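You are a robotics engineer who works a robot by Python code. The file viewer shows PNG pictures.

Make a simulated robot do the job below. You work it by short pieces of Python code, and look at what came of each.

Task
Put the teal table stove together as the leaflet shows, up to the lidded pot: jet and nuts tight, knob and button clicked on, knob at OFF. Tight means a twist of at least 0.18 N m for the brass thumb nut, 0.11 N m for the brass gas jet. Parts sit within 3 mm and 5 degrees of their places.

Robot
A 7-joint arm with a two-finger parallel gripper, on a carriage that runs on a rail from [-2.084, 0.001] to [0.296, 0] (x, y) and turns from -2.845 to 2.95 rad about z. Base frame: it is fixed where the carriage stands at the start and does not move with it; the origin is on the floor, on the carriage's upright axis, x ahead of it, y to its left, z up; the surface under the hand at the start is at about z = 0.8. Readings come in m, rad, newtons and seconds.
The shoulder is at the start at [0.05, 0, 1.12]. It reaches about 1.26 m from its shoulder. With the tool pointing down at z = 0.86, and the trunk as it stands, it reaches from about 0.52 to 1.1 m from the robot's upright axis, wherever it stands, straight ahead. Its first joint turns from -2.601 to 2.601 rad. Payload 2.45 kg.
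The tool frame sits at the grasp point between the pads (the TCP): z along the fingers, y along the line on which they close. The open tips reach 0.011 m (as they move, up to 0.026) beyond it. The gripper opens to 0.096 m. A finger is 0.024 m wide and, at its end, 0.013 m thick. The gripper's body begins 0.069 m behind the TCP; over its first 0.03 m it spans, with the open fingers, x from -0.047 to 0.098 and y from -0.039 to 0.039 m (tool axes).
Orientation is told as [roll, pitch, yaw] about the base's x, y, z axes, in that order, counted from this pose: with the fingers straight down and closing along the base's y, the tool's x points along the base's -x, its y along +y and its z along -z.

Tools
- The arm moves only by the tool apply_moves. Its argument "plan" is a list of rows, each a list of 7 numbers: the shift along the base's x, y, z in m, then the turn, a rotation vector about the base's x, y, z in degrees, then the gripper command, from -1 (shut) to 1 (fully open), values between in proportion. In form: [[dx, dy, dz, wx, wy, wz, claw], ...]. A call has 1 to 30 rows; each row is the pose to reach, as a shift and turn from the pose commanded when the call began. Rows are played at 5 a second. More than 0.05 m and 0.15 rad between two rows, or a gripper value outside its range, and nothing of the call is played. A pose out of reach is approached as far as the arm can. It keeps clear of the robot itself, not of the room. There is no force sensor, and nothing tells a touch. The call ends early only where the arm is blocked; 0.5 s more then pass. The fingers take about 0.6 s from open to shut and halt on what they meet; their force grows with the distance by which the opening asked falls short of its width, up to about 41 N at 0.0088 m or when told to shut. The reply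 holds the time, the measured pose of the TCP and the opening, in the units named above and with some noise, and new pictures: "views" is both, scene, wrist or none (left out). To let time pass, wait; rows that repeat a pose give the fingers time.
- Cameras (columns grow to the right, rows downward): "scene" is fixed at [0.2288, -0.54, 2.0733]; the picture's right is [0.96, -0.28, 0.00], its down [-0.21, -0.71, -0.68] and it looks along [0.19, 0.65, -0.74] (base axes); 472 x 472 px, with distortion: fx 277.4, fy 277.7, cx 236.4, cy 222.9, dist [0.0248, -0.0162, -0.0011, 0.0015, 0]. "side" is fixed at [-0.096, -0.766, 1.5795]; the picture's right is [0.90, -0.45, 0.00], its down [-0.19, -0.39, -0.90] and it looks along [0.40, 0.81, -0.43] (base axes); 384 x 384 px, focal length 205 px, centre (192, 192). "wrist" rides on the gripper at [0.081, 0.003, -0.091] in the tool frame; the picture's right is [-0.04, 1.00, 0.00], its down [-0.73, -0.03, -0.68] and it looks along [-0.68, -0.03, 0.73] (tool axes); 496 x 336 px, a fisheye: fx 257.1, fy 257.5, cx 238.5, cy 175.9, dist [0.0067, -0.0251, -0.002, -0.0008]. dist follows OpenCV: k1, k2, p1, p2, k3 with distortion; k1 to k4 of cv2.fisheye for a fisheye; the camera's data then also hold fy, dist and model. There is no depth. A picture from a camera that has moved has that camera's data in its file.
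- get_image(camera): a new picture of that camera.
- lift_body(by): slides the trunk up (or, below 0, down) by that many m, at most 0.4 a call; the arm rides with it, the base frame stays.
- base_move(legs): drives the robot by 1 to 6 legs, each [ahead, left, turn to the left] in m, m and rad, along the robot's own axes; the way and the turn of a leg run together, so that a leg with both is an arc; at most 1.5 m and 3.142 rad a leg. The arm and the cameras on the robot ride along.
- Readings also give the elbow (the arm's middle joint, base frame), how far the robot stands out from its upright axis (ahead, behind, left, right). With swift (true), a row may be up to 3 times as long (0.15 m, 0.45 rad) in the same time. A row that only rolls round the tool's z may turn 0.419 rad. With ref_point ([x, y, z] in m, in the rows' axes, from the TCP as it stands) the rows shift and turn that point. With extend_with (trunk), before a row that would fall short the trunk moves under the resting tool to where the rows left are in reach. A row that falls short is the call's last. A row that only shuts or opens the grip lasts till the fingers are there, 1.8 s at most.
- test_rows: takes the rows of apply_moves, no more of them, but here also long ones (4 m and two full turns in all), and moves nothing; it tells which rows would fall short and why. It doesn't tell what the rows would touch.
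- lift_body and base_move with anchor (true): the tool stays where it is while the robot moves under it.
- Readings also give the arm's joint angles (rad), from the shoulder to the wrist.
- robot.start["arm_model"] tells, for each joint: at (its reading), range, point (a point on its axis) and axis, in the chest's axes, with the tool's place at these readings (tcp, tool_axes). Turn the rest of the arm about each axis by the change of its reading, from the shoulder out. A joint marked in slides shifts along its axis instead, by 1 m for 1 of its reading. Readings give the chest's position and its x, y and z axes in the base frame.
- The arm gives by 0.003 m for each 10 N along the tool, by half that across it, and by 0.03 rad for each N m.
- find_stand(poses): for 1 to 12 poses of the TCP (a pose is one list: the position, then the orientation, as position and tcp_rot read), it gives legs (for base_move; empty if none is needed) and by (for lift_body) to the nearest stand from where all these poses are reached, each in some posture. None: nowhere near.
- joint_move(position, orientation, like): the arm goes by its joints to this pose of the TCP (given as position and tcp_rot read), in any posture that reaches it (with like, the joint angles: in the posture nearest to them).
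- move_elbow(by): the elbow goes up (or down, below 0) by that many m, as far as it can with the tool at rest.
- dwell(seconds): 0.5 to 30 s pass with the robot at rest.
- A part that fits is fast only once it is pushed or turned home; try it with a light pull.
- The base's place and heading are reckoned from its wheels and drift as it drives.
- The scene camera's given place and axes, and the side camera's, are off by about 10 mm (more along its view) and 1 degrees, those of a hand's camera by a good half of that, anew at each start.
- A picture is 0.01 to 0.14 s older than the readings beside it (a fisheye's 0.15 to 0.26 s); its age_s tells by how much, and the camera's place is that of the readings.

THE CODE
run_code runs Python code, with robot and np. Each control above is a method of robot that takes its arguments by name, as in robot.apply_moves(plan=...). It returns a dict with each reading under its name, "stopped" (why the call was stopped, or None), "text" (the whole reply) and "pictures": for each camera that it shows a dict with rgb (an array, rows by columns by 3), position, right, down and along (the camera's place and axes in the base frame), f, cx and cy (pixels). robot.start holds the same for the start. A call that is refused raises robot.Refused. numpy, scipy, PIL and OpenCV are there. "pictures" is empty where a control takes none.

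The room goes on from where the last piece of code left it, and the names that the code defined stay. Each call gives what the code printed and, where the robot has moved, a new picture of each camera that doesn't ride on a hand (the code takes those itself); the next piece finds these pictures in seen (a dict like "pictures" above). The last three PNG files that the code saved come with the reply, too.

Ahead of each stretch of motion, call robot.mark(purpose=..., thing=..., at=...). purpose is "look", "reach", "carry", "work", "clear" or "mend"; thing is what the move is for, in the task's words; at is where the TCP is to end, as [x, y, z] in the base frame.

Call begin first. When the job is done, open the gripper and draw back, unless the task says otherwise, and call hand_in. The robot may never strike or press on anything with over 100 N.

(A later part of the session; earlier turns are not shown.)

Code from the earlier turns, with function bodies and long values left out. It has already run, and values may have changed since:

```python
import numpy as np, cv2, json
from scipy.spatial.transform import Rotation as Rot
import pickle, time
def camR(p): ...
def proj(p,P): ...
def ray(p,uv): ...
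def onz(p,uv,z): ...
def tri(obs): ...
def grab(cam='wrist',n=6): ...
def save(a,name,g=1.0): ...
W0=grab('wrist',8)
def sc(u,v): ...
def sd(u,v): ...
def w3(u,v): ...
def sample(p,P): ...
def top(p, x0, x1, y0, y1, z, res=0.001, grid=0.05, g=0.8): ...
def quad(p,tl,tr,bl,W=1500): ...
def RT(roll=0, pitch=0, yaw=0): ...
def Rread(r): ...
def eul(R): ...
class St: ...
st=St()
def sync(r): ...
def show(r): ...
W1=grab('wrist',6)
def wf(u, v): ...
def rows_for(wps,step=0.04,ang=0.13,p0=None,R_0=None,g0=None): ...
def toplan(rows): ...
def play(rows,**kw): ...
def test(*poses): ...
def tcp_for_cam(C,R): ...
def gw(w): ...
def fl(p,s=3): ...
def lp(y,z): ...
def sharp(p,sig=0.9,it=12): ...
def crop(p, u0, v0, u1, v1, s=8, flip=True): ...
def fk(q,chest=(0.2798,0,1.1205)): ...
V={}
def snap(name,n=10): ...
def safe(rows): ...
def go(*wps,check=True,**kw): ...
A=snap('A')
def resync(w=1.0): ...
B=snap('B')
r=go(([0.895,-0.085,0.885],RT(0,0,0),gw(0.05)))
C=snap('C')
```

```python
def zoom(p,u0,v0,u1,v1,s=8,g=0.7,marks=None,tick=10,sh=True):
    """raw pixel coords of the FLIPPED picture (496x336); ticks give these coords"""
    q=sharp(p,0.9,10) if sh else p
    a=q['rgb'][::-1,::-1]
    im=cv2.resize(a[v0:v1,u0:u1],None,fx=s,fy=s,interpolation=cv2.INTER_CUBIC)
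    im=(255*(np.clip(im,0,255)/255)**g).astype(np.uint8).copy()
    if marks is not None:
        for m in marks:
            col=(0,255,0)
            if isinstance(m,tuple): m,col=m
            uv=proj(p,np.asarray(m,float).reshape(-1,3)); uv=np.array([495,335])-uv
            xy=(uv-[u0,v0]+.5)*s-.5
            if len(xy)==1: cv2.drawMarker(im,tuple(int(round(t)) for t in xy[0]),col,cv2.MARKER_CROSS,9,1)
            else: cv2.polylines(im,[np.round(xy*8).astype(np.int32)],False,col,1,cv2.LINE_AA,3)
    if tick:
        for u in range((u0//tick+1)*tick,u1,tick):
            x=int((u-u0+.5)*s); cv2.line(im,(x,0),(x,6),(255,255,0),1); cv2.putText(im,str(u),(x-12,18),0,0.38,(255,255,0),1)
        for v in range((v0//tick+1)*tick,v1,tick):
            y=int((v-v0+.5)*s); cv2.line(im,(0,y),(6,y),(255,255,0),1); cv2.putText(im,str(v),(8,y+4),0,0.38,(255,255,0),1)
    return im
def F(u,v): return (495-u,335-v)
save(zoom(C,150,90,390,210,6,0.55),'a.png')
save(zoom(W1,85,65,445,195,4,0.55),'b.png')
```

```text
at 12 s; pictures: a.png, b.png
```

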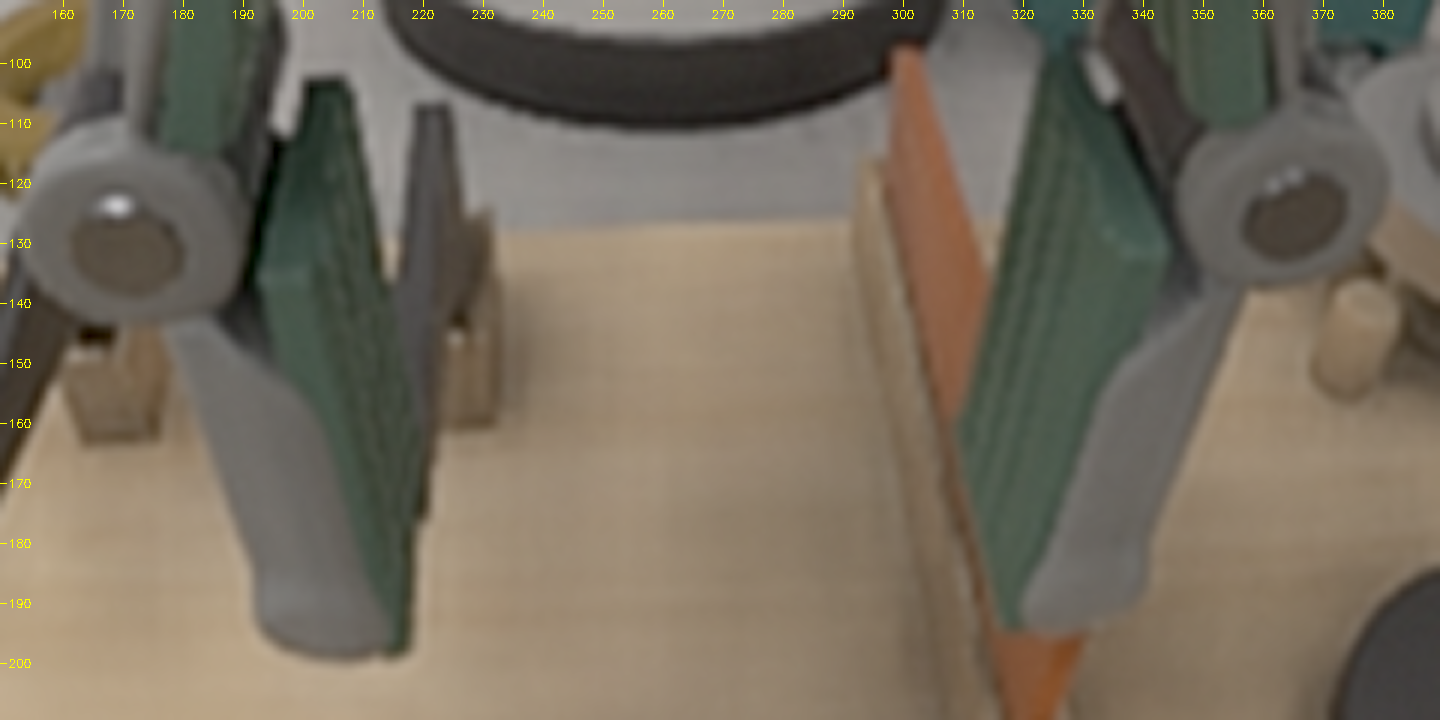

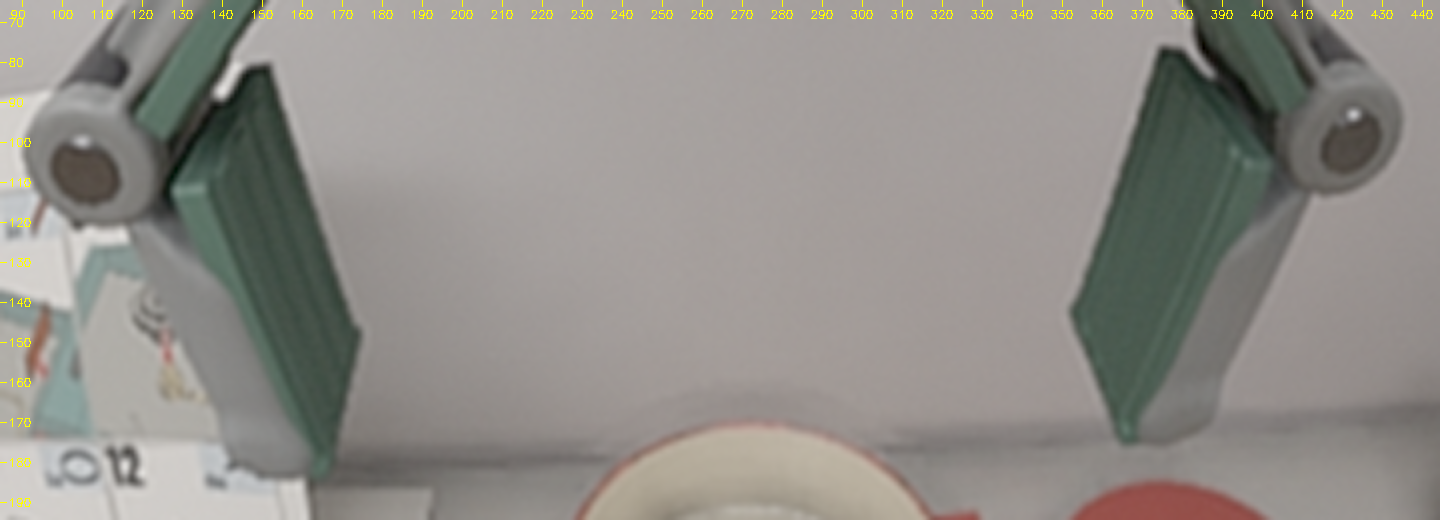

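```python
from scipy.optimize import least_squares
# nominal camera in tool frame from the pictures
Ts=[];Rs=[]
for k in ['W2','W3','A','B','C']:
    p=V[k]; Rt=Rread(p['r']); Ts.append(Rt.T@(p['position']-np.array(p['r']['position']))); Rs.append(Rt.T@camR(p).T)
print(np.array(Ts)); CT0=np.mean(Ts,0); CR0=Rot.from_matrix(Rs).mean().as_matrix(); print(CR0)
K={k:W0[k] for k in ('f','fy','cx','cy','dist','model')}
def mkcam(tp,tR,ct,cR):
    M=tR@cR; d=dict(K); d.update(position=tp+tR@ct,right=M[:,0],down=M[:,1],along=M[:,2]); return d
def toolpose(p):
    M=camR(p).T@CR0.T; tp=p['position']-M@CT0
    if 'r' in p:
        fp,fR=fk(p['r']['joint angles'],(0.2798,0,1.1205) if p is not W0 else (0,0,1.1205))
        print(np.round((fp-tp)*1000,1),np.round(np.degrees(Rot.from_matrix(fR@M.T).as_rotvec()),2))
    return tp,M
for k in V: print(k,end=' '); toolpose(V[k])
pads={0.0958:dict(L=[(152.1,81.1),(136.4,111.1),(174.9,147.4),(167.1,183.9),(105.9,107.6)],R=[(374.9,76.6),(394.4,104.6),(352.1,143.1),(364.4,175.4),(422.1,99.9)]),
      0.0498:dict(L=[(207.4,102.4),(200.8,134.9),None,(217.8,199.1),(170.9,131.6)],R=[(323.4,97.9),(334.9,130.4),(308.8,162.1),(316.3,194.8),(365.4,125.4)])}
def padres(ct,cR,x):
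    a,L,z1,z2,sx,sy,sz,dw=x
    cam=mkcam(np.zeros(3),np.eye(3),ct,cR); res=[]
    for (w,d),zb in zip(pads.items(),(z1,z2)):
        for side,s in (('L',1),('R',-1)):
            y=s*(w/2+dw)
            P=[(-a,y,zb-L),(a,y,zb-L),(-a,y,zb),(a,y,zb),(sx,y+s*sy,zb-sz)]
            for Pi,uv,sg in zip(P,d[side],(.7,1.0,.7,.7,.3)):
                if uv is not None: res+=list((proj(cam,Pi)-F(*uv))/sg)
    return res+[(z1-0.011)/0.0007,(a-0.0115)/0.001,dw/0.0005]
x0=[0.011,0.037,0.011,0.02,0.013,0.01,0.04,0]
def f(x):
    return np.r_[padres(CT0+x[:3],CR0@Rot.from_rotvec(x[3:6]).as_matrix(),x[6:]),x[:3]/0.005,x[3:6]/0.01]
s=least_squares(f,np.r_[np.zeros(6),x0]); print(s.x, np.round(s.fun,1)); print(np.sqrt(np.diag(np.linalg.inv(s.jac.T@s.jac))))
```

```text
[[ 0.0825  0.0051 -0.0898]
 [ 0.0793  0.0031 -0.09  ]
 [ 0.0812  0.0045 -0.0913]
 [ 0.081   0.0046 -0.0885]
 [ 0.0804  0.0047 -0.0898]]
[[-0.0398 -0.7332 -0.6788]
 [ 0.9992 -0.0292 -0.027 ]
 [ 0.     -0.6794  0.7338]]
W2 [ 3.2 -0.8  1.5] [-0.08 -0.12 -0.05]
W3 [-0.9  1.3 -0.2] [-0.03 -0.01 -0.03]
W0 [ 0.2  0.2 -0.2] [ 0.03 -0.01  0.11]
W1 A [-0.1 -0.3 -1. ] [-0.    0.03  0.01]
B [0.6 0.5 1.3] [ 0.01 -0.13  0.07]
C [-0.7 -0.7 -0.2] [ 0.04 -0.   -0.09]
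[0.0028 0.0037 0.0048 0.0156 0.0014 0.008  0.0112 0.0437 0.0109 0.0248 0.0122 0.0118 0.0477 0.001 ] [-1.   1.8 -0.7 -0.4  1.3 -3.6  0.8  0.5 -0.4 -0.5  1.3  1.8 -0.9 -0.3 -0.5 -0.7 -0.6  0.2 -0.9 -0.1 -1.2  0.9 -2.  -0.8  1.5  0.7  0.6  0.8  1.7 -1.4 -0.2
 -1.1 -0.9  0.4 -0.7  0.9  1.  -0.2 -0.1 -0.3  2.1  0.6  0.7  1.   1.6  0.1  0.8]
[0.0007 0.0005 0.0012 0.006  0.004  0.0012 0.0001 0.0004 0.0007 0.0007 0.0006 0.0003 0.0007 0.0003]
at 12 s; pictures: none, as the robot has not moved
```

```python
def toolpose(p):
    M=camR(p).T@CR0.T; return p['position']-M@CT0,M
def W(view,u,v): return (view,w3(u,v) if view=='W0' else wf(u,v))
OBS={
'stemL':[W('W0',437,240),W('B',515,846)],
'stemR':[W('W0',352,253),W('B',762,850)],
'jetstud':[W('A',685,817),W('B',232,542)],
'rearstud':[W('A',680,429),W('B',299,279)],
'nut1':[W('W0',200,243),W('B',1246,848),W('C',238,726)],
'nut2':[W('W0',289,168),W('C',61,805)],
'brl':[W('W0',360,399),W('B',924,535),W('A',1346,710)],
'bfl':[W('W0',294,188),W('B',1005,978),W('C',93,777)],
'bodyRL':[W('W0',922,553),W('W1',504,871),W('B',155,317)],
'bodyRR':[W('W1',1182,822),W('A',1219,418),W('B',798,243),W('C',251,187)],
'lidknob':[W('W1',1169,629),W('B',853,159),W('C',412,107)],
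'trayhole':[W('W0',1202,483),W('W1',178,865),W('A',51,549)],
'jettop':[W('A',1297,480),W('B',919,312),W('C',347,230)],
'button':[W('B',1458,728),W('C',685,703)],
'leafBR':[W('W0',903,535),W('W1',541,842)],
'traycorner':[W('W1',330,862),W('A',200,516)],
'coverFL':[W('B',1400,411),W('C',968,290)],
}
del OBS['coverFL']
SIG={k:0.6 for k in OBS}
# finger mask
def fmask(p):
    m=np.zeros((336,496),np.uint8)
    L=np.array([[150,0],[200,0],[195,25],[165,75],[185,147],[176,192],[135,192],[112,128],[84,112],[90,85]]); Rr=np.array([[345,0],[400,0],[440,85],[441,112],[415,122],[395,183],[358,185],[342,143],[366,72],[340,25]])
    cv2.fillPoly(m,[L,Rr],1); m[:16]=1
    uu,vv=np.meshgrid(np.arange(496),np.arange(336)); m[np.hypot(uu-256.5,vv-159)>262]=1; m[:,:3]=1;m[:,-3:]=1;m[-3:]=1
    return m[::-1,::-1].astype(np.float32)
FM=fmask(None)
def patch(cam,img,P0,e1,e2,h,res):
    t=np.arange(-h,h+1)*res; a,b=np.meshgrid(t,t)
    uv=proj(cam,P0+a[...,None]*e1+b[...,None]*e2).astype(np.float32)
    return cv2.remap(img,uv[...,0],uv[...,1],cv2.INTER_CUBIC),cv2.remap(FM,uv[...,0],uv[...,1],cv2.INTER_LINEAR,borderValue=1)
def match(camA,imA,camB,imB,P0,e1,e2,h=22,sr=14,res=0.0008,blur=1.5):
    a,ma=patch(camA,imA,P0,e1,e2,h,res); b,mb=patch(camB,imB,P0,e1,e2,h+sr,res)
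    if ma.max()>0 or mb[sr//2:-sr//2,sr//2:-sr//2].max()>0: return None
    a=cv2.GaussianBlur(a,(0,0),blur); b=cv2.GaussianBlur(b,(0,0),1.0)
    gx,gy=np.gradient(a); ev=np.linalg.eigvalsh([[np.mean(gx*gx),np.mean(gx*gy)],[np.mean(gx*gy),np.mean(gy*gy)]])
    if ev[0]<2.0: return None
    c=cv2.matchTemplate(b,a,cv2.TM_CCOEFF_NORMED); j,i=np.unravel_index(c.argmax(),c.shape)
    if c.max()<0.88 or min(i,j)==0 or max(i,j)==2*sr: return None
    di=(c[j,i-1]-c[j,i+1])/(2*(c[j,i-1]-2*c[j,i]+c[j,i+1])); dj=(c[j-1,i]-c[j+1,i])/(2*(c[j-1,i]-2*c[j,i]+c[j+1,i]))
    return proj(camB,P0+(i+di-sr)*res*e1+(j+dj-sr)*res*e2)
G={k:V[k]['rgb'].mean(2).astype(np.float32) for k in V}
e1=np.array([0,-1,0.]); e2=-np.array([0.594,0,1]); e2/=np.linalg.norm(e2)
n=0
for y in np.arange(0.51,0.89,0.035):
    for z in np.arange(0.82,1.06,0.03):
        P0=np.array(lp(y,z))
        for ref in (['W2','W3','A'] if y<0.68 else ['W3','W2','A']):
            if patch(V[ref],G[ref],P0,e1,e2,22,0.0008)[1].max()==0: break
        else: continue
        o=[(ref,tuple(proj(V[ref],P0)))]
        for k in ['W0','W1','W2','W3','A','B']:
            if k==ref: continue
            m=match(V[ref],G[ref],V[k],G[k],P0,e1,e2,blur=1.0 if k in('W2','W3') else 2.2)
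            if m is not None: o.append((k,tuple(m)))
        if len(o)>=2: OBS['L%d'%n]=o; SIG['L%d'%n]=0.5; n+=1
from collections import Counter
print(n,Counter(v for k in OBS for v,_ in OBS[k]))
from scipy.sparse import lil_matrix
def BA(views,sp=0.0007,sr=0.0015,usepads=True,verbose=True):
    names=[k for k in OBS if sum(v in views for v,_ in OBS[k])>=2]
    TP={k:toolpose(V[k]) for k in views}; nv=len(views)
    X0=np.array([tri([(V[v],uv) for v,uv in OBS[k] if v in views])[0] for k in names])
    byv={v:[(i,uv,SIG[k]) for i,k in enumerate(names) for vv,uv in OBS[k] if vv==v] for v in views}
    byv={v:(np.array([t[0] for t in l],int),np.array([t[1] for t in l]).reshape(-1,2),np.array([t[2] for t in l])) for v,l in byv.items()}
    def cams(x):
        ct=CT0+x[:3]; cR=CR0@Rot.from_rotvec(x[3:6]).as_matrix(); d=x[14:14+6*nv].reshape(-1,6)
        return ct,cR,{v:mkcam(TP[v][0]+d[i,:3],Rot.from_rotvec(d[i,3:]).as_matrix()@TP[v][1],ct,cR) for i,v in enumerate(views)}
    def f(x):
        ct,cR,cs=cams(x); X=x[14+6*nv:].reshape(-1,3); d=x[14:14+6*nv].reshape(-1,6)
        out=[x[:3]/0.005,x[3:6]/0.01,np.array(padres(ct,cR,x[6:14]))*(1 if usepads else 1e-3)]
        for i,v in enumerate(views):
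            k=3 if v=='W0' else 1
            out+=[d[i,:3]/sp/k,d[i,3:]/sr]
        for v in views:
            I,uv,sg=byv[v]
            if len(I): out.append(((proj(cs[v],X[I])-uv)/sg[:,None]).ravel())
        return np.concatenate(out)
    s=least_squares(f,np.r_[np.zeros(6),x0,np.zeros(6*nv),X0.ravel()],loss='soft_l1',f_scale=1.5,x_scale='jac',max_nfev=40)
    ct,cR,cs=cams(s.x); X=s.x[14+6*nv:].reshape(-1,3)
    sd_=np.sqrt(np.diag(np.linalg.inv(s.jac.T@s.jac)))
    if verbose:
        print('dt mm',s.x[:3]*1000,'+-',sd_[:3]*1000,'drot deg',np.degrees(s.x[3:6]),'+-',np.degrees(sd_[3:6]),'pads',s.x[6:14],'cost',s.cost)
        for i,v in enumerate(views):
            I,uv,sg=byv[v]; d=s.x[14+6*i:20+6*i]
            print(v,np.round(d[:3]*1000,1),np.round(np.degrees(d[3:]),2),'n',len(I),'rms',np.round(np.sqrt(np.mean((proj(cs[v],X[I])-uv)**2)),2) if len(I) else '')
    return ct,cR,cs,dict(zip(names,X))
t=time.time()
ct,cR,cs,PT=BA(list(V),usepads=False)
ct,cR,cs,PT=BA(list(V))
print(time.time()-t)
for k in PT:
    if k[0]!='L': print(k,PT[k],[np.round(proj(cs[v],PT[k])-uv,1).tolist() for v,uv in OBS[k]])
```

```text
31 Counter({'W1': 37, 'A': 21, 'W0': 20, 'W3': 14, 'B': 13, 'W2': 10, 'C': 7})
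dt mm [3.7338 6.1856 5.9434] +- [2.7498 3.9268 4.4646] drot deg [0.1573 0.3449 0.413 ] +- [0.2855 0.1714 0.1259] pads [0.0113 0.0438 0.0104 0.0262 0.003  0.0182 0.0408 0.0012] cost 37.39405724441774
W2 [ 0.8 -0.2  0. ] [-0.03 -0.01 -0.  ] n 10 rms 0.11
W3 [-0.3  0.1 -0.3] [ 0.02  0.01 -0.01] n 14 rms 0.09
W0 [ 2.  -0.9  2.5] [ 0.01 -0.03  0.03] n 20 rms 0.37
W1 [-4.7  0.2 -0.1] [0.01 0.08 0.05] n 37 rms 0.22
A [ 0.2  0.4 -0.2] [ 0.01 -0.02 -0.03] n 21 rms 0.22
B [ 0.5 -0.2  1.2] [ 0.03 -0.05 -0.07] n 13 rms 0.4
C [-0.2 -0.1 -0.6] [-0.04  0.04  0.03] n 7 rms 0.26
dt mm [3.6201 3.2423 5.4647] +- [0.7453 0.2522 1.1805] drot deg [0.3616 0.3033 0.4594] +- [0.247  0.1096 0.0528] pads [0.0112 0.0437 0.011  0.0248 0.0129 0.0115 0.048  0.0011] cost 59.94548680145222
W2 [ 1.3 -0.3 -0.1] [-0.04 -0.02 -0.01] n 10 rms 0.12
W3 [-0.5  0.1 -0.4] [ 0.03  0.01 -0.01] n 14 rms 0.09
W0 [ 2.8 -0.6  3.3] [ 0.02 -0.03  0.03] n 20 rms 0.38
W1 [-3.8  0.2 -0.1] [0.01 0.08 0.05] n 37 rms 0.23
A [ 0.3  0.4 -0.1] [ 0.02 -0.03 -0.03] n 21 rms 0.22
B [ 0.6 -0.2  1.3] [ 0.04 -0.05 -0.06] n 13 rms 0.4
C [-0.4 -0.1 -0.5] [-0.04  0.04  0.03] n 7 rms 0.26
42.28685927391052
stemL [0.8776 0.2243 0.8679] [[-0.0, -0.0], [0.0, 0.0]]
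stemR [0.8774 0.1774 0.8674] [[-0.0, -0.1], [0.0, 0.0]]
jetstud [0.9844 0.3629 0.8296] [[0.1, -0.1], [-0.1, 0.1]]
rearstud [1.0959 0.3637 0.8676] [[0.2, -0.7], [-0.3, 1.3]]
nut1 [0.8701 0.048  0.8212] [[-0.0, 2.0], [0.1, 0.1], [0.1, -0.4]]
nut2 [0.8377 0.1218 0.8127] [[0.1, 0.2], [0.0, -0.1]]
brl [0.9985 0.1184 0.8057] [[-0.4, -0.7], [-0.1, 0.7], [0.3, -0.3]]
bfl [0.8518 0.1178 0.8052] [[0.3, 0.0], [-0.1, -0.0], [0.0, -0.0]]
bodyRL [1.1163 0.4843 0.8491] [[-0.1, -0.1], [-0.4, 0.4], [0.8, -0.2]]
bodyRR [1.1142 0.1543 0.8507] [[0.0, -0.3], [-0.2, 0.6], [0.2, -0.0], [-0.3, -0.4]]
lidknob [1.2371 0.1147 0.8341] [[-0.2, -0.1], [0.3, -0.0], [-0.2, 0.1]]
trayhole [1.0909 0.7186 0.8155] [[0.3, 0.1], [0.0, -0.2], [-0.3, 0.1]]
jettop [1.1027 0.1025 0.8232] [[0.2, 0.3], [-0.4, 0.1], [0.3, -0.4]]
button [ 0.8824 -0.0624  0.8197] [[-0.1, -0.9], [-0.1, 0.4]]
leafBR [1.1446 0.4827 0.8011] [[-0.5, -0.1], [0.4, 0.0]]
traycorner [1.1163 0.606  0.8109] [[0.6, -0.3], [-0.5, 0.1]]
at 12 s; pictures: none, as the robot has not moved
```

```python
CT0=np.array([0.081,0.0033,-0.0907])
def toolpose(p):
    M=camR(p).T@CR0.T; tp=p['position']-M@CT0
    if 'r' not in p: return (tp+np.array([1.1242,0.3524,1.1179])+2*np.array([0.8426+0.2798,0.3524,1.1202]))/4,M
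    r=p['r']; fp,fR=fk(r['joint angles'],(0.2798,0,1.1205) if p is not W0 else (0,0,1.1205))
    return (tp+np.array(r['position'])+1.5*fp)/3.5,Rot.from_matrix([M,fR,Rread(r)]).mean().as_matrix()
OBS['nut1']=OBS['nut1'][1:]
def BA(views,sp=0.0005,sr=0.001,verbose=True,wp=0.7):
    names=[k for k in OBS if sum(v in views for v,_ in OBS[k])>=2]
    TP={k:toolpose(V[k]) for k in views}; nv=len(views)
    X0=np.array([tri([(mkcam(*TP[v],ct,cR),uv) for v,uv in OBS[k] if v in views])[0] for k in names])
    byv={v:[(i,uv,SIG.get(k,0.5)) for i,k in enumerate(names) for vv,uv in OBS[k] if vv==v] for v in views}
    byv={v:(np.array([t[0] for t in l],int),np.array([t[1] for t in l]).reshape(-1,2),np.array([t[2] for t in l])) for v,l in byv.items()}
    def cams(x):
        c=CT0+x[:3]; R=CR0@Rot.from_rotvec(x[3:6]).as_matrix(); d=x[14:14+6*nv].reshape(-1,6)
        return c,R,{v:mkcam(TP[v][0]+d[i,:3],Rot.from_rotvec(d[i,3:]).as_matrix()@TP[v][1],c,R) for i,v in enumerate(views)}
    def f(x):
        c,R,cs=cams(x); X=x[14+6*nv:].reshape(-1,3); d=x[14:14+6*nv].reshape(-1,6)
        out=[x[:3]/0.005,x[3:6]/0.01,np.array(padres(c,R,x[6:14]))*wp]
        for i,v in enumerate(views): out+=[d[i,:3]/sp/(4 if v=='W0' else 2 if v=='W1' else 1),d[i,3:]/sr]
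        for v in views:
            I,uv,sg=byv[v]
            if len(I): out.append(((proj(cs[v],X[I])-uv)/sg[:,None]).ravel())
        return np.concatenate(out)
    xi=np.r_[ct-CT0,Rot.from_matrix(CR0.T@cR).as_rotvec(),[0.0112,0.0437,0.011,0.0248,0.0129,0.0115,0.048,0.001],np.zeros(6*nv),X0.ravel()]
    m=len(f(xi)); S=np.zeros((m,len(xi)),bool); n0=m-6*nv-2*sum(len(byv[v][0]) for v in views)
    S[:n0,:14]=1; S[n0:n0+6*nv,14:14+6*nv]=np.eye(6*nv,dtype=bool); row=n0+6*nv
    for i,v in enumerate(views):
        for j in byv[v][0]:
            S[row:row+2,:6]=1; S[row:row+2,14+6*i:20+6*i]=1; S[row:row+2,14+6*nv+3*j:17+6*nv+3*j]=1; row+=2
    from scipy.optimize._numdiff import approx_derivative,group_columns
    from scipy.sparse import csr_matrix
    Ss=csr_matrix(S); gr=group_columns(Ss); x=xi
    for it in range(12):
        r=f(x); J=approx_derivative(f,x,method='2-point',abs_step=1e-7,sparsity=(Ss,gr),f0=r).toarray()
        w=1/np.sqrt(1+(r/1.5)**2); H=J.T@(J*w[:,None]); dx=-np.linalg.solve(H+1e-3*np.eye(len(x)),J.T@(w*r)); x=x+dx
        if np.abs(dx).max()<2e-6: break
    c,R,cs=cams(x); X=x[14+6*nv:].reshape(-1,3); sd_=np.sqrt(np.diag(np.linalg.inv(H+1e-3*np.eye(len(x)))))
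    if verbose:
        print('ct',c,'+-mm',sd_[:3]*1000,'drot deg',np.degrees(x[3:6]),'+-',np.degrees(sd_[3:6]),'pads',x[6:14])
        for i,v in enumerate(views):
            I,uv,sg=byv[v]; d=x[14+6*i:20+6*i]
            print(v,np.round(d[:3]*1000,1),np.round(np.degrees(d[3:]),2),'n',len(I),'rms',np.round(np.sqrt(np.mean((proj(cs[v],X[I])-uv)**2)),2) if len(I) else '')
    return c,R,cs,dict(zip(names,X))
t=time.time(); ct,cR,cs,PT=BA(list(V)); print(time.time()-t)
for k in PT:
    if k[0]!='L': print(k,PT[k])
def cam(name):
    d=dict(cs[name]) if name in cs else mkcam(*toolpose(V[name]),ct,cR); d['rgb']=V[name]['rgb']; return d
def circ(c,r,n=48):
    t=np.linspace(0,2*np.pi,n); return np.array(c)+r*np.c_[np.cos(t),np.sin(t),0*t]
save(zoom(cam('C'),105,212,255,322,9),'a.png')
save(zoom(cam('B'),140,225,305,330,9),'b.png')
save(zoom(cam('B'),385,225,496,320,10),'c.png')
```

```text
ct [ 0.0854  0.0077 -0.0845] +-mm [0.736  0.2242 1.2959] drot deg [0.0647 0.2546 0.4448] +- [0.2057 0.0957 0.0531] pads [0.0114 0.0437 0.0108 0.0245 0.0135 0.0113 0.0483 0.0013]
W2 [-0.3  0.1 -0.4] [-0.01  0.01  0.01] n 10 rms 0.12
W3 [ 0.3 -0.1 -0. ] [ 0.01 -0.01 -0.01] n 14 rms 0.09
W0 [ 1.  -0.8  2. ] [ 0.   -0.01  0.01] n 19 rms 0.2
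W1 [-4.8  0.3  0.3] [0.01 0.02 0.03] n 37 rms 0.22
A [0.3 0.1 0.3] [ 0.01 -0.03 -0.02] n 21 rms 0.26
B [ 0.1 -0.2  0.2] [ 0.01 -0.01 -0.04] n 13 rms 0.41
C [-0.1  0.1 -0.3] [-0.02  0.02  0.03] n 7 rms 0.28
1.365286111831665
stemL [0.8774 0.2246 0.8676]
stemR [0.8773 0.1777 0.8667]
jetstud [0.9843 0.3626 0.8301]
rearstud [1.095  0.3634 0.8688]
nut1 [0.8702 0.0481 0.8215]
nut2 [0.8377 0.1224 0.8126]
brl [0.9988 0.1184 0.806 ]
bfl [0.8518 0.1181 0.8053]
bodyRL [1.1164 0.4844 0.8494]
bodyRR [1.1142 0.1545 0.8519]
lidknob [1.2372 0.1147 0.8359]
trayhole [1.0916 0.7192 0.8148]
jettop [1.103  0.1026 0.8242]
button [ 0.8822 -0.0623  0.82  ]
leafBR [1.1454 0.4829 0.8005]
traycorner [1.1169 0.6062 0.8107]
at 12 s; pictures: a.png, b.png, c.png
```

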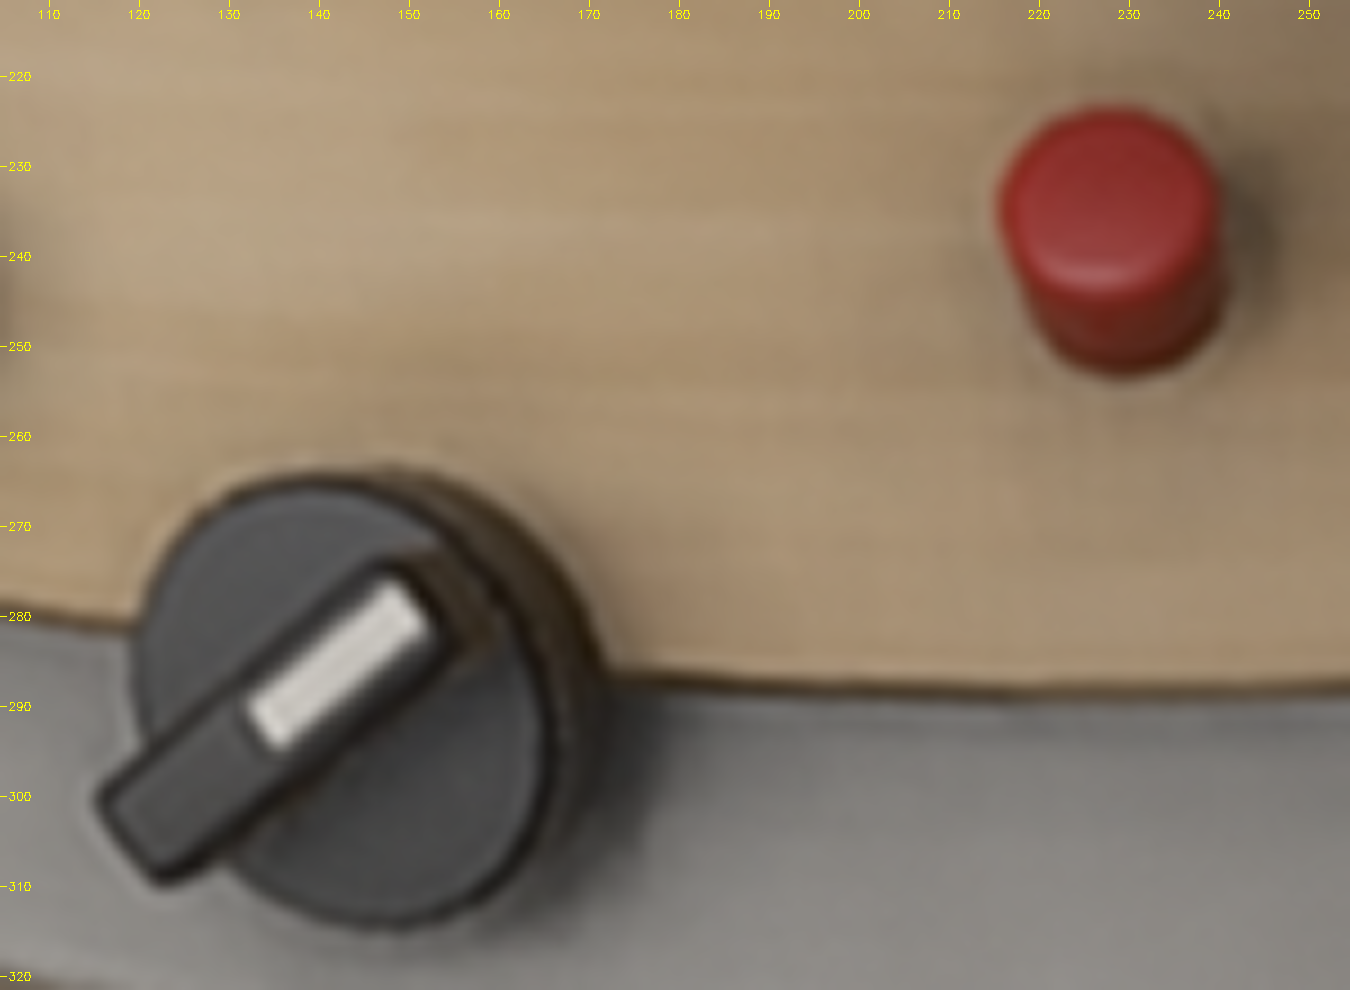

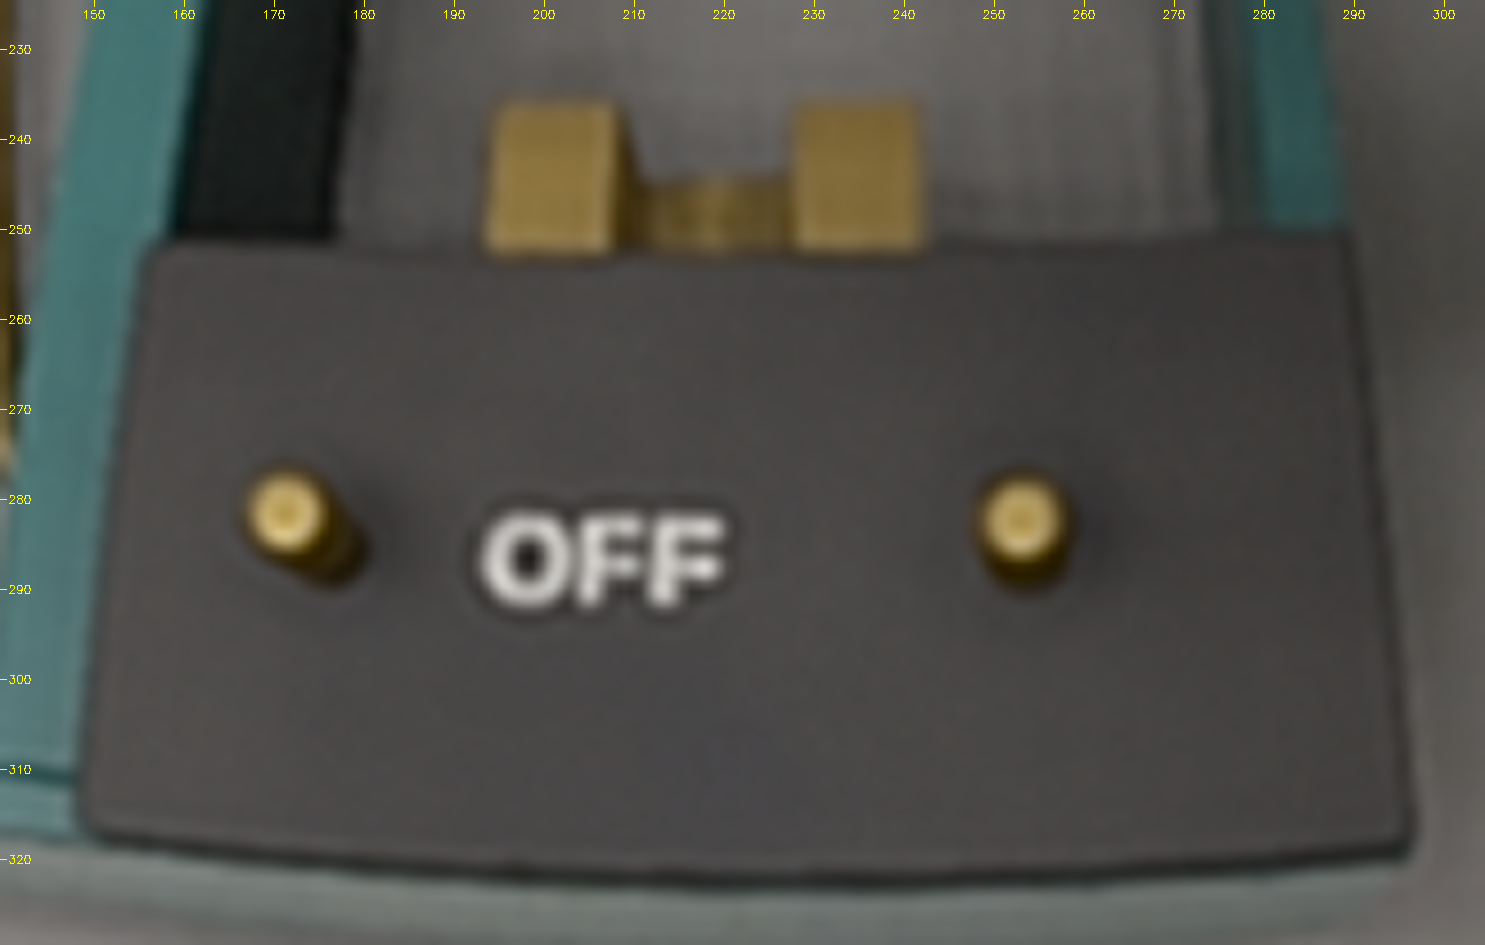

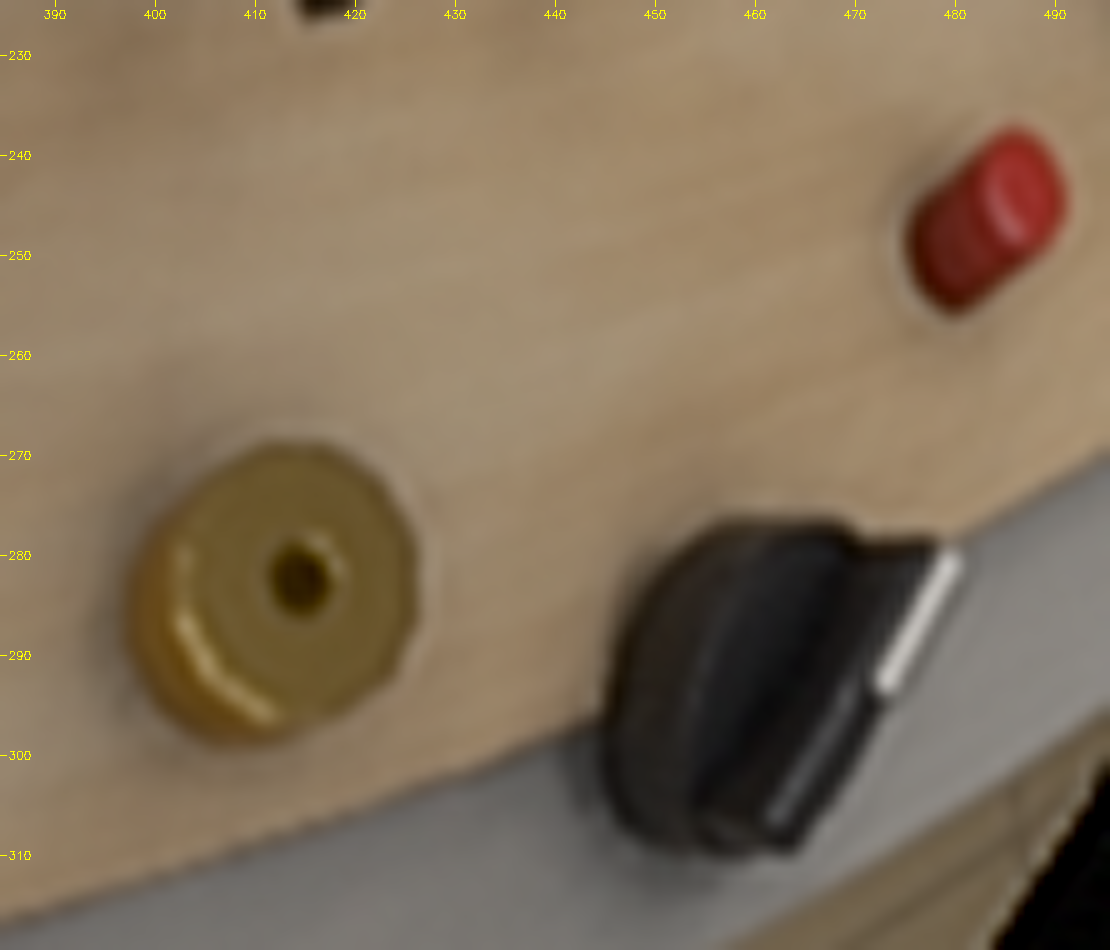

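```python
from scipy.ndimage import map_coordinates
def edge_search(img,uv,nrm,rng=2.5,pol=0):
    t=np.arange(-rng-1,rng+1.01,0.25); P=uv[:,None,:]+t[None,:,None]*nrm[:,None,:]
    prof=np.stack([map_coordinates(img[...,c],[P[...,1],P[...,0]],order=3,mode='nearest',prefilter=False) for c in range(3)],-1)
    d=prof[:,4:]-prof[:,:-4]; tt=t[2:-2]
    g=np.linalg.norm(d,axis=-1) if pol==0 else np.maximum(pol*d.mean(-1),0)*1.7
    g=g[:,1:-1]; tt=tt[1:-1]
    i=np.argmax(g*np.exp(-0.5*(tt/(1.5*rng))**2),1); i=np.clip(i,1,len(tt)-2); k=np.arange(len(i))
    a,b,c=g[k,i-1],g[k,i],g[k,i+1]; den=a-2*b+c; off=np.where(den<-1e-6,(a-c)/(2*np.minimum(den,-1e-6)),0)
    return tt[i]+np.clip(off,-1,1)*0.25,b
def fitedges(model,x0_,cams_,free=None,rng=(4,2.5,1.5,1.5),ming=4,prior=None,verbose=True):
    """model(x,cam)-> list of polylines (N,3) [or (poly,pol)]; edges are searched across them"""
    x=np.array(x0_,float); free=list(range(len(x))) if free is None else free
    def curves(x,c):
        out=[]
        for L in model(x,c):
            pol=0
            if isinstance(L,tuple): L,pol=L
            out.append((proj(c,L),pol))
        return out
    for rg in rng:
        data=[]
        for c in cams_:
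            for uv,pol in curves(x,c):
                tg=np.gradient(uv,axis=0); tg/=np.linalg.norm(tg,axis=1)[:,None]+1e-12; n=np.c_[tg[:,1],-tg[:,0]]
                d,g=edge_search(np.asarray(c['rgb'],np.float32),uv,n,rg,pol)
                ok=(g>ming)&(uv[:,0]>2)&(uv[:,0]<493)&(uv[:,1]>2)&(uv[:,1]<333)
                data.append((uv+d[:,None]*n,n,ok*np.minimum(g/15,1)))
        def f(z):
            y=x.copy(); y[free]=z; cv=[u for c in cams_ for u,_ in curves(y,c)]
            r=[np.sum((u-q)*n,1)*w for u,(q,n,w) in zip(cv,data)]
            if prior is not None: r.append(np.atleast_1d(prior(y)))
            return np.concatenate(r)
        s=least_squares(f,x[free],loss='cauchy',f_scale=0.35,x_scale='jac',diff_step=None); x[free]=s.x
    if verbose: print('fit',x,'med res px %.2f'%np.median(np.abs(s.fun[s.fun!=0])),'n',int((s.fun!=0).sum()))
    return x
def basis(ax):
    ax=np.array(ax,float); ax/=np.linalg.norm(ax); e1=np.cross([0,1,0],ax) if abs(ax[1])<0.9 else np.cross(ax,[0,0,1]); e1/=np.linalg.norm(e1); return e1,np.cross(ax,e1),ax
def arc(c,r,cm,a0,a1,n=30,ax=(0,0,1)):
    """arc of a circle; angle 0 = the side facing the camera"""
    e1,e2,a=basis(ax); v=cm['position']-np.array(c); ph=np.arctan2(v@e2,v@e1)
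    t=ph+np.radians(np.linspace(a0,a1,n)); return np.array(c)+r*(np.cos(t)[:,None]*e1+np.sin(t)[:,None]*e2)
def sides(c0,c1,r,cm,n=8,t0=0.1,t1=0.9):
    c0,c1=np.array(c0),np.array(c1); e1,e2,a=basis(c1-c0); v=cm['position']-c0; ph=np.arctan2(v@e2,v@e1); d=np.hypot(v@e1,v@e2); al=np.arccos(min(1,r/d)); out=[]
    for s in (1,-1):
        o=r*(np.cos(ph+s*al)*e1+np.sin(ph+s*al)*e2); out.append(c0+o+np.linspace(t0,t1,n)[:,None]*(c1-c0))
    return out
def cylm(x,cm):
    c0=np.array([x[0],x[1],x[2]]); c1=c0+[0,0,x[4]]
    return [arc(c0,x[3],cm,-70,70),arc(c1,x[3]-0.0004,cm,100,260)]+sides(c0,c1,x[3],cm)
def ov(name,model,x,pad=12,s=8,g=0.7,extra=[]):
    c=cam(name) if isinstance(name,str) else name; L=[l[0] if isinstance(l,tuple) else l for l in model(x,c)]+list(extra)
    uv=np.array([495,335])-np.concatenate([proj(c,np.asarray(l).reshape(-1,3)) for l in L]); a=np.maximum(uv.min(0).astype(int)-pad,0); b=np.minimum(uv.max(0).astype(int)+pad,[496,336])
    return zoom(c,a[0],a[1],b[0],b[1],s,g,marks=L)
def hcat(*ims):
    H=max(i.shape[0] for i in ims); return np.hstack([np.pad(i,((0,H-i.shape[0]),(0,4),(0,0))) for i in ims])
xb=fitedges(cylm,[0.8825,-0.0623,0.806,0.007,0.015],[cam('B'),cam('C')])
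def Z(view,x,y,u0,v0,s): return (view,F(u0+(x+.5)/s-.5,v0+(y+.5)/s-.5))
def T(*o):
    X,e=tri([(cam(v),uv) for v,uv in o]); print(X,e); return X
k1=T(Z('C',408,603,105,212,9),Z('B',952,557,385,225,10))
k2=T(Z('C',263,727,105,212,9),Z('B',884,690,385,225,10))
k3=T(Z('C',130,845,105,212,9),Z('B',790,845,385,225,10))
def knobm(x,cm):
    ax=np.array([x[5],x[6],1.]); ax/=np.linalg.norm(ax); c0=np.array(x[:3]); c1=c0+ax*x[4]
    L=[arc(c0,x[3],cm,-65,65,ax=ax)]+sides(c0,c1,x[3],cm)
    if cm['rgb'] is V['C']['rgb']: L+=[arc(c1,x[3],cm,75,170,ax=ax),arc(c1,x[3],cm,-140,-75,ax=ax)]
    return L
xk=fitedges(knobm,[0.848,-0.006,0.805,0.016,0.014,0,0],[cam('B'),cam('C')],rng=(5,4,2.5,1.5))
save(hcat(ov('C',cylm,xb),ov('B',cylm,xb),ov('C',knobm,xk),ov('B',knobm,xk)),'a.png')
print(onz(cam('B'),Z('B',287,514,140,225,9)[1],0.867),onz(cam('B'),Z('B',1022,520,140,225,9)[1],0.867))
print([onz(cam('B'),Z('B',330,549,140,225,9)[1],z) for z in (0.853,0.855)])
T(Z('B',1411,855,140,225,9),W('W0',313,215)); T(Z('B',1349,230,140,225,9),W('W0',332,292))
```

```text
fit [ 0.8811 -0.0621  0.8076  0.0078  0.0145] med res px 0.10 n 152
[ 0.8468 -0.0194  0.8324] [[0.0, -0.0], [0.0, 0.0]]
[ 0.8381 -0.0087  0.8291] [[0.0, -0.1], [0.0, 0.1]]
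[0.8289 0.003  0.824 ] [[0.2, -0.7], [0.0, 0.5]]
fit [ 0.8462 -0.0068  0.8055  0.0175  0.0087 -0.1515 -0.171 ] med res px 0.35 n 136
[0.8776 0.2248 0.867 ] [0.8777 0.178  0.867 ]
[array([0.879 , 0.2261, 0.853 ]), array([0.8785, 0.2254, 0.855 ])]
[0.8561 0.1545 0.8548] [[0.3, 0.7], [-0.1, -0.2]]
[0.9004 0.1543 0.8572] [[0.0, 0.1], [-0.0, -0.0]]
at 12 s; pictures: a.png
```

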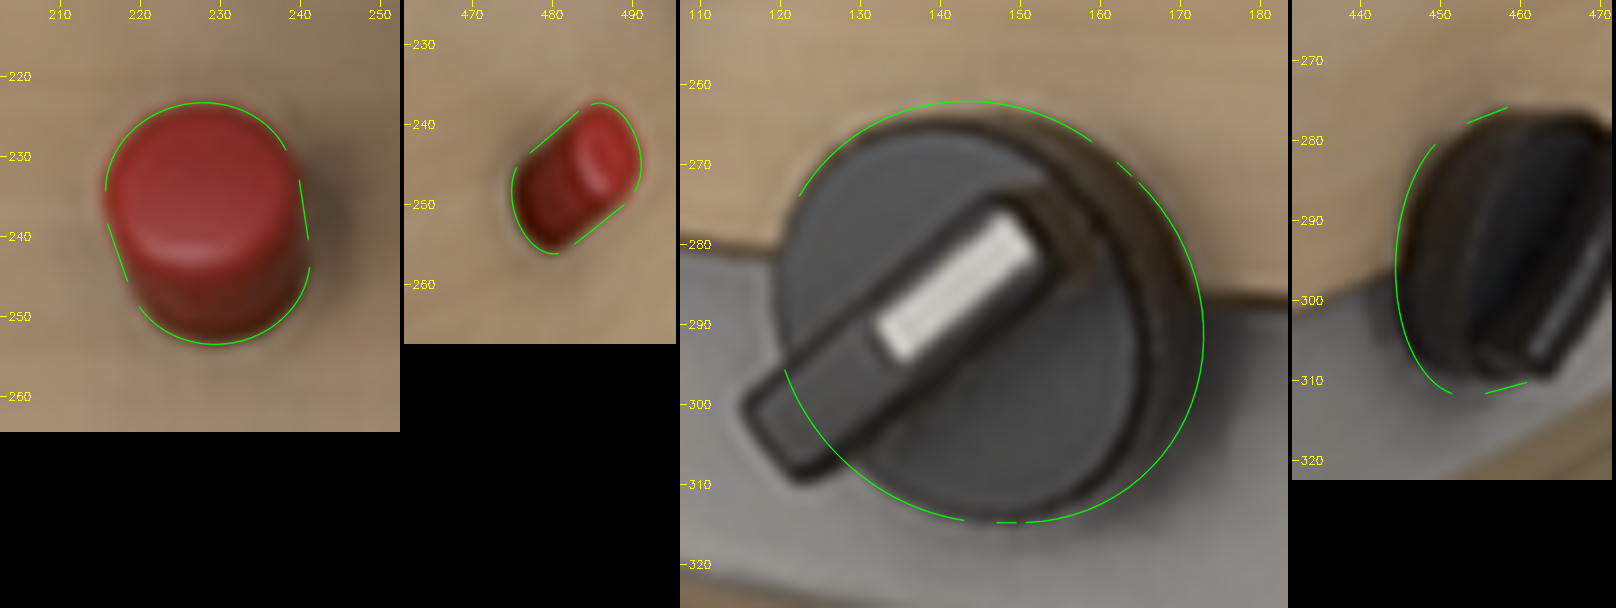

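```python
st.p=st.p+np.array([-0.001,-0.0016,-0.0001])
D=RT(0,0,0)
robot.mark(purpose='reach',thing='red button',at=[0.881,-0.062,0.835])
r=go(([0.881,-0.062,0.858],D,gw(0.036)),([0.881,-0.062,0.835],D,gw(0.036),0.015),(None,None,-1))
snap('btn_grip')
robot.mark(purpose='carry',thing='red button',at=[0.8776,0.2248,0.883])
r=go(([0.881,-0.055,0.88],D,-1,0.025),([0.879,0.0,0.905],D,-1),([0.8776,0.19,0.912],D,-1),([0.8776,0.2248,0.906],D,-1,0.02))
snap('btn_hov')
save(zoom(cam('btn_grip'),190,130,340,250,6),'a.png')
save(zoom(cam('btn_hov'),160,130,380,270,6),'b.png')
```

```text
t 14.0 cmd [ 0.881 -0.062  0.835] err mm [-0.8  1.  -0.5] deg [ 0.17  0.29 -0.12] grip 0.0157 q [0.112, 1.447, 0.051, 0.047, 0.0, -1.45, -0.11] 
t 16.7 cmd [0.8776 0.2248 0.906 ] err mm [-2.  -0.1 -0.5] deg [-0.29  0.17 -0.11] grip 0.0157 q [-0.393, 1.576, 0.068, 0.065, -0.003, -1.58, 0.394]
at 17 s; pictures: scene, side, a.png, b.png
```

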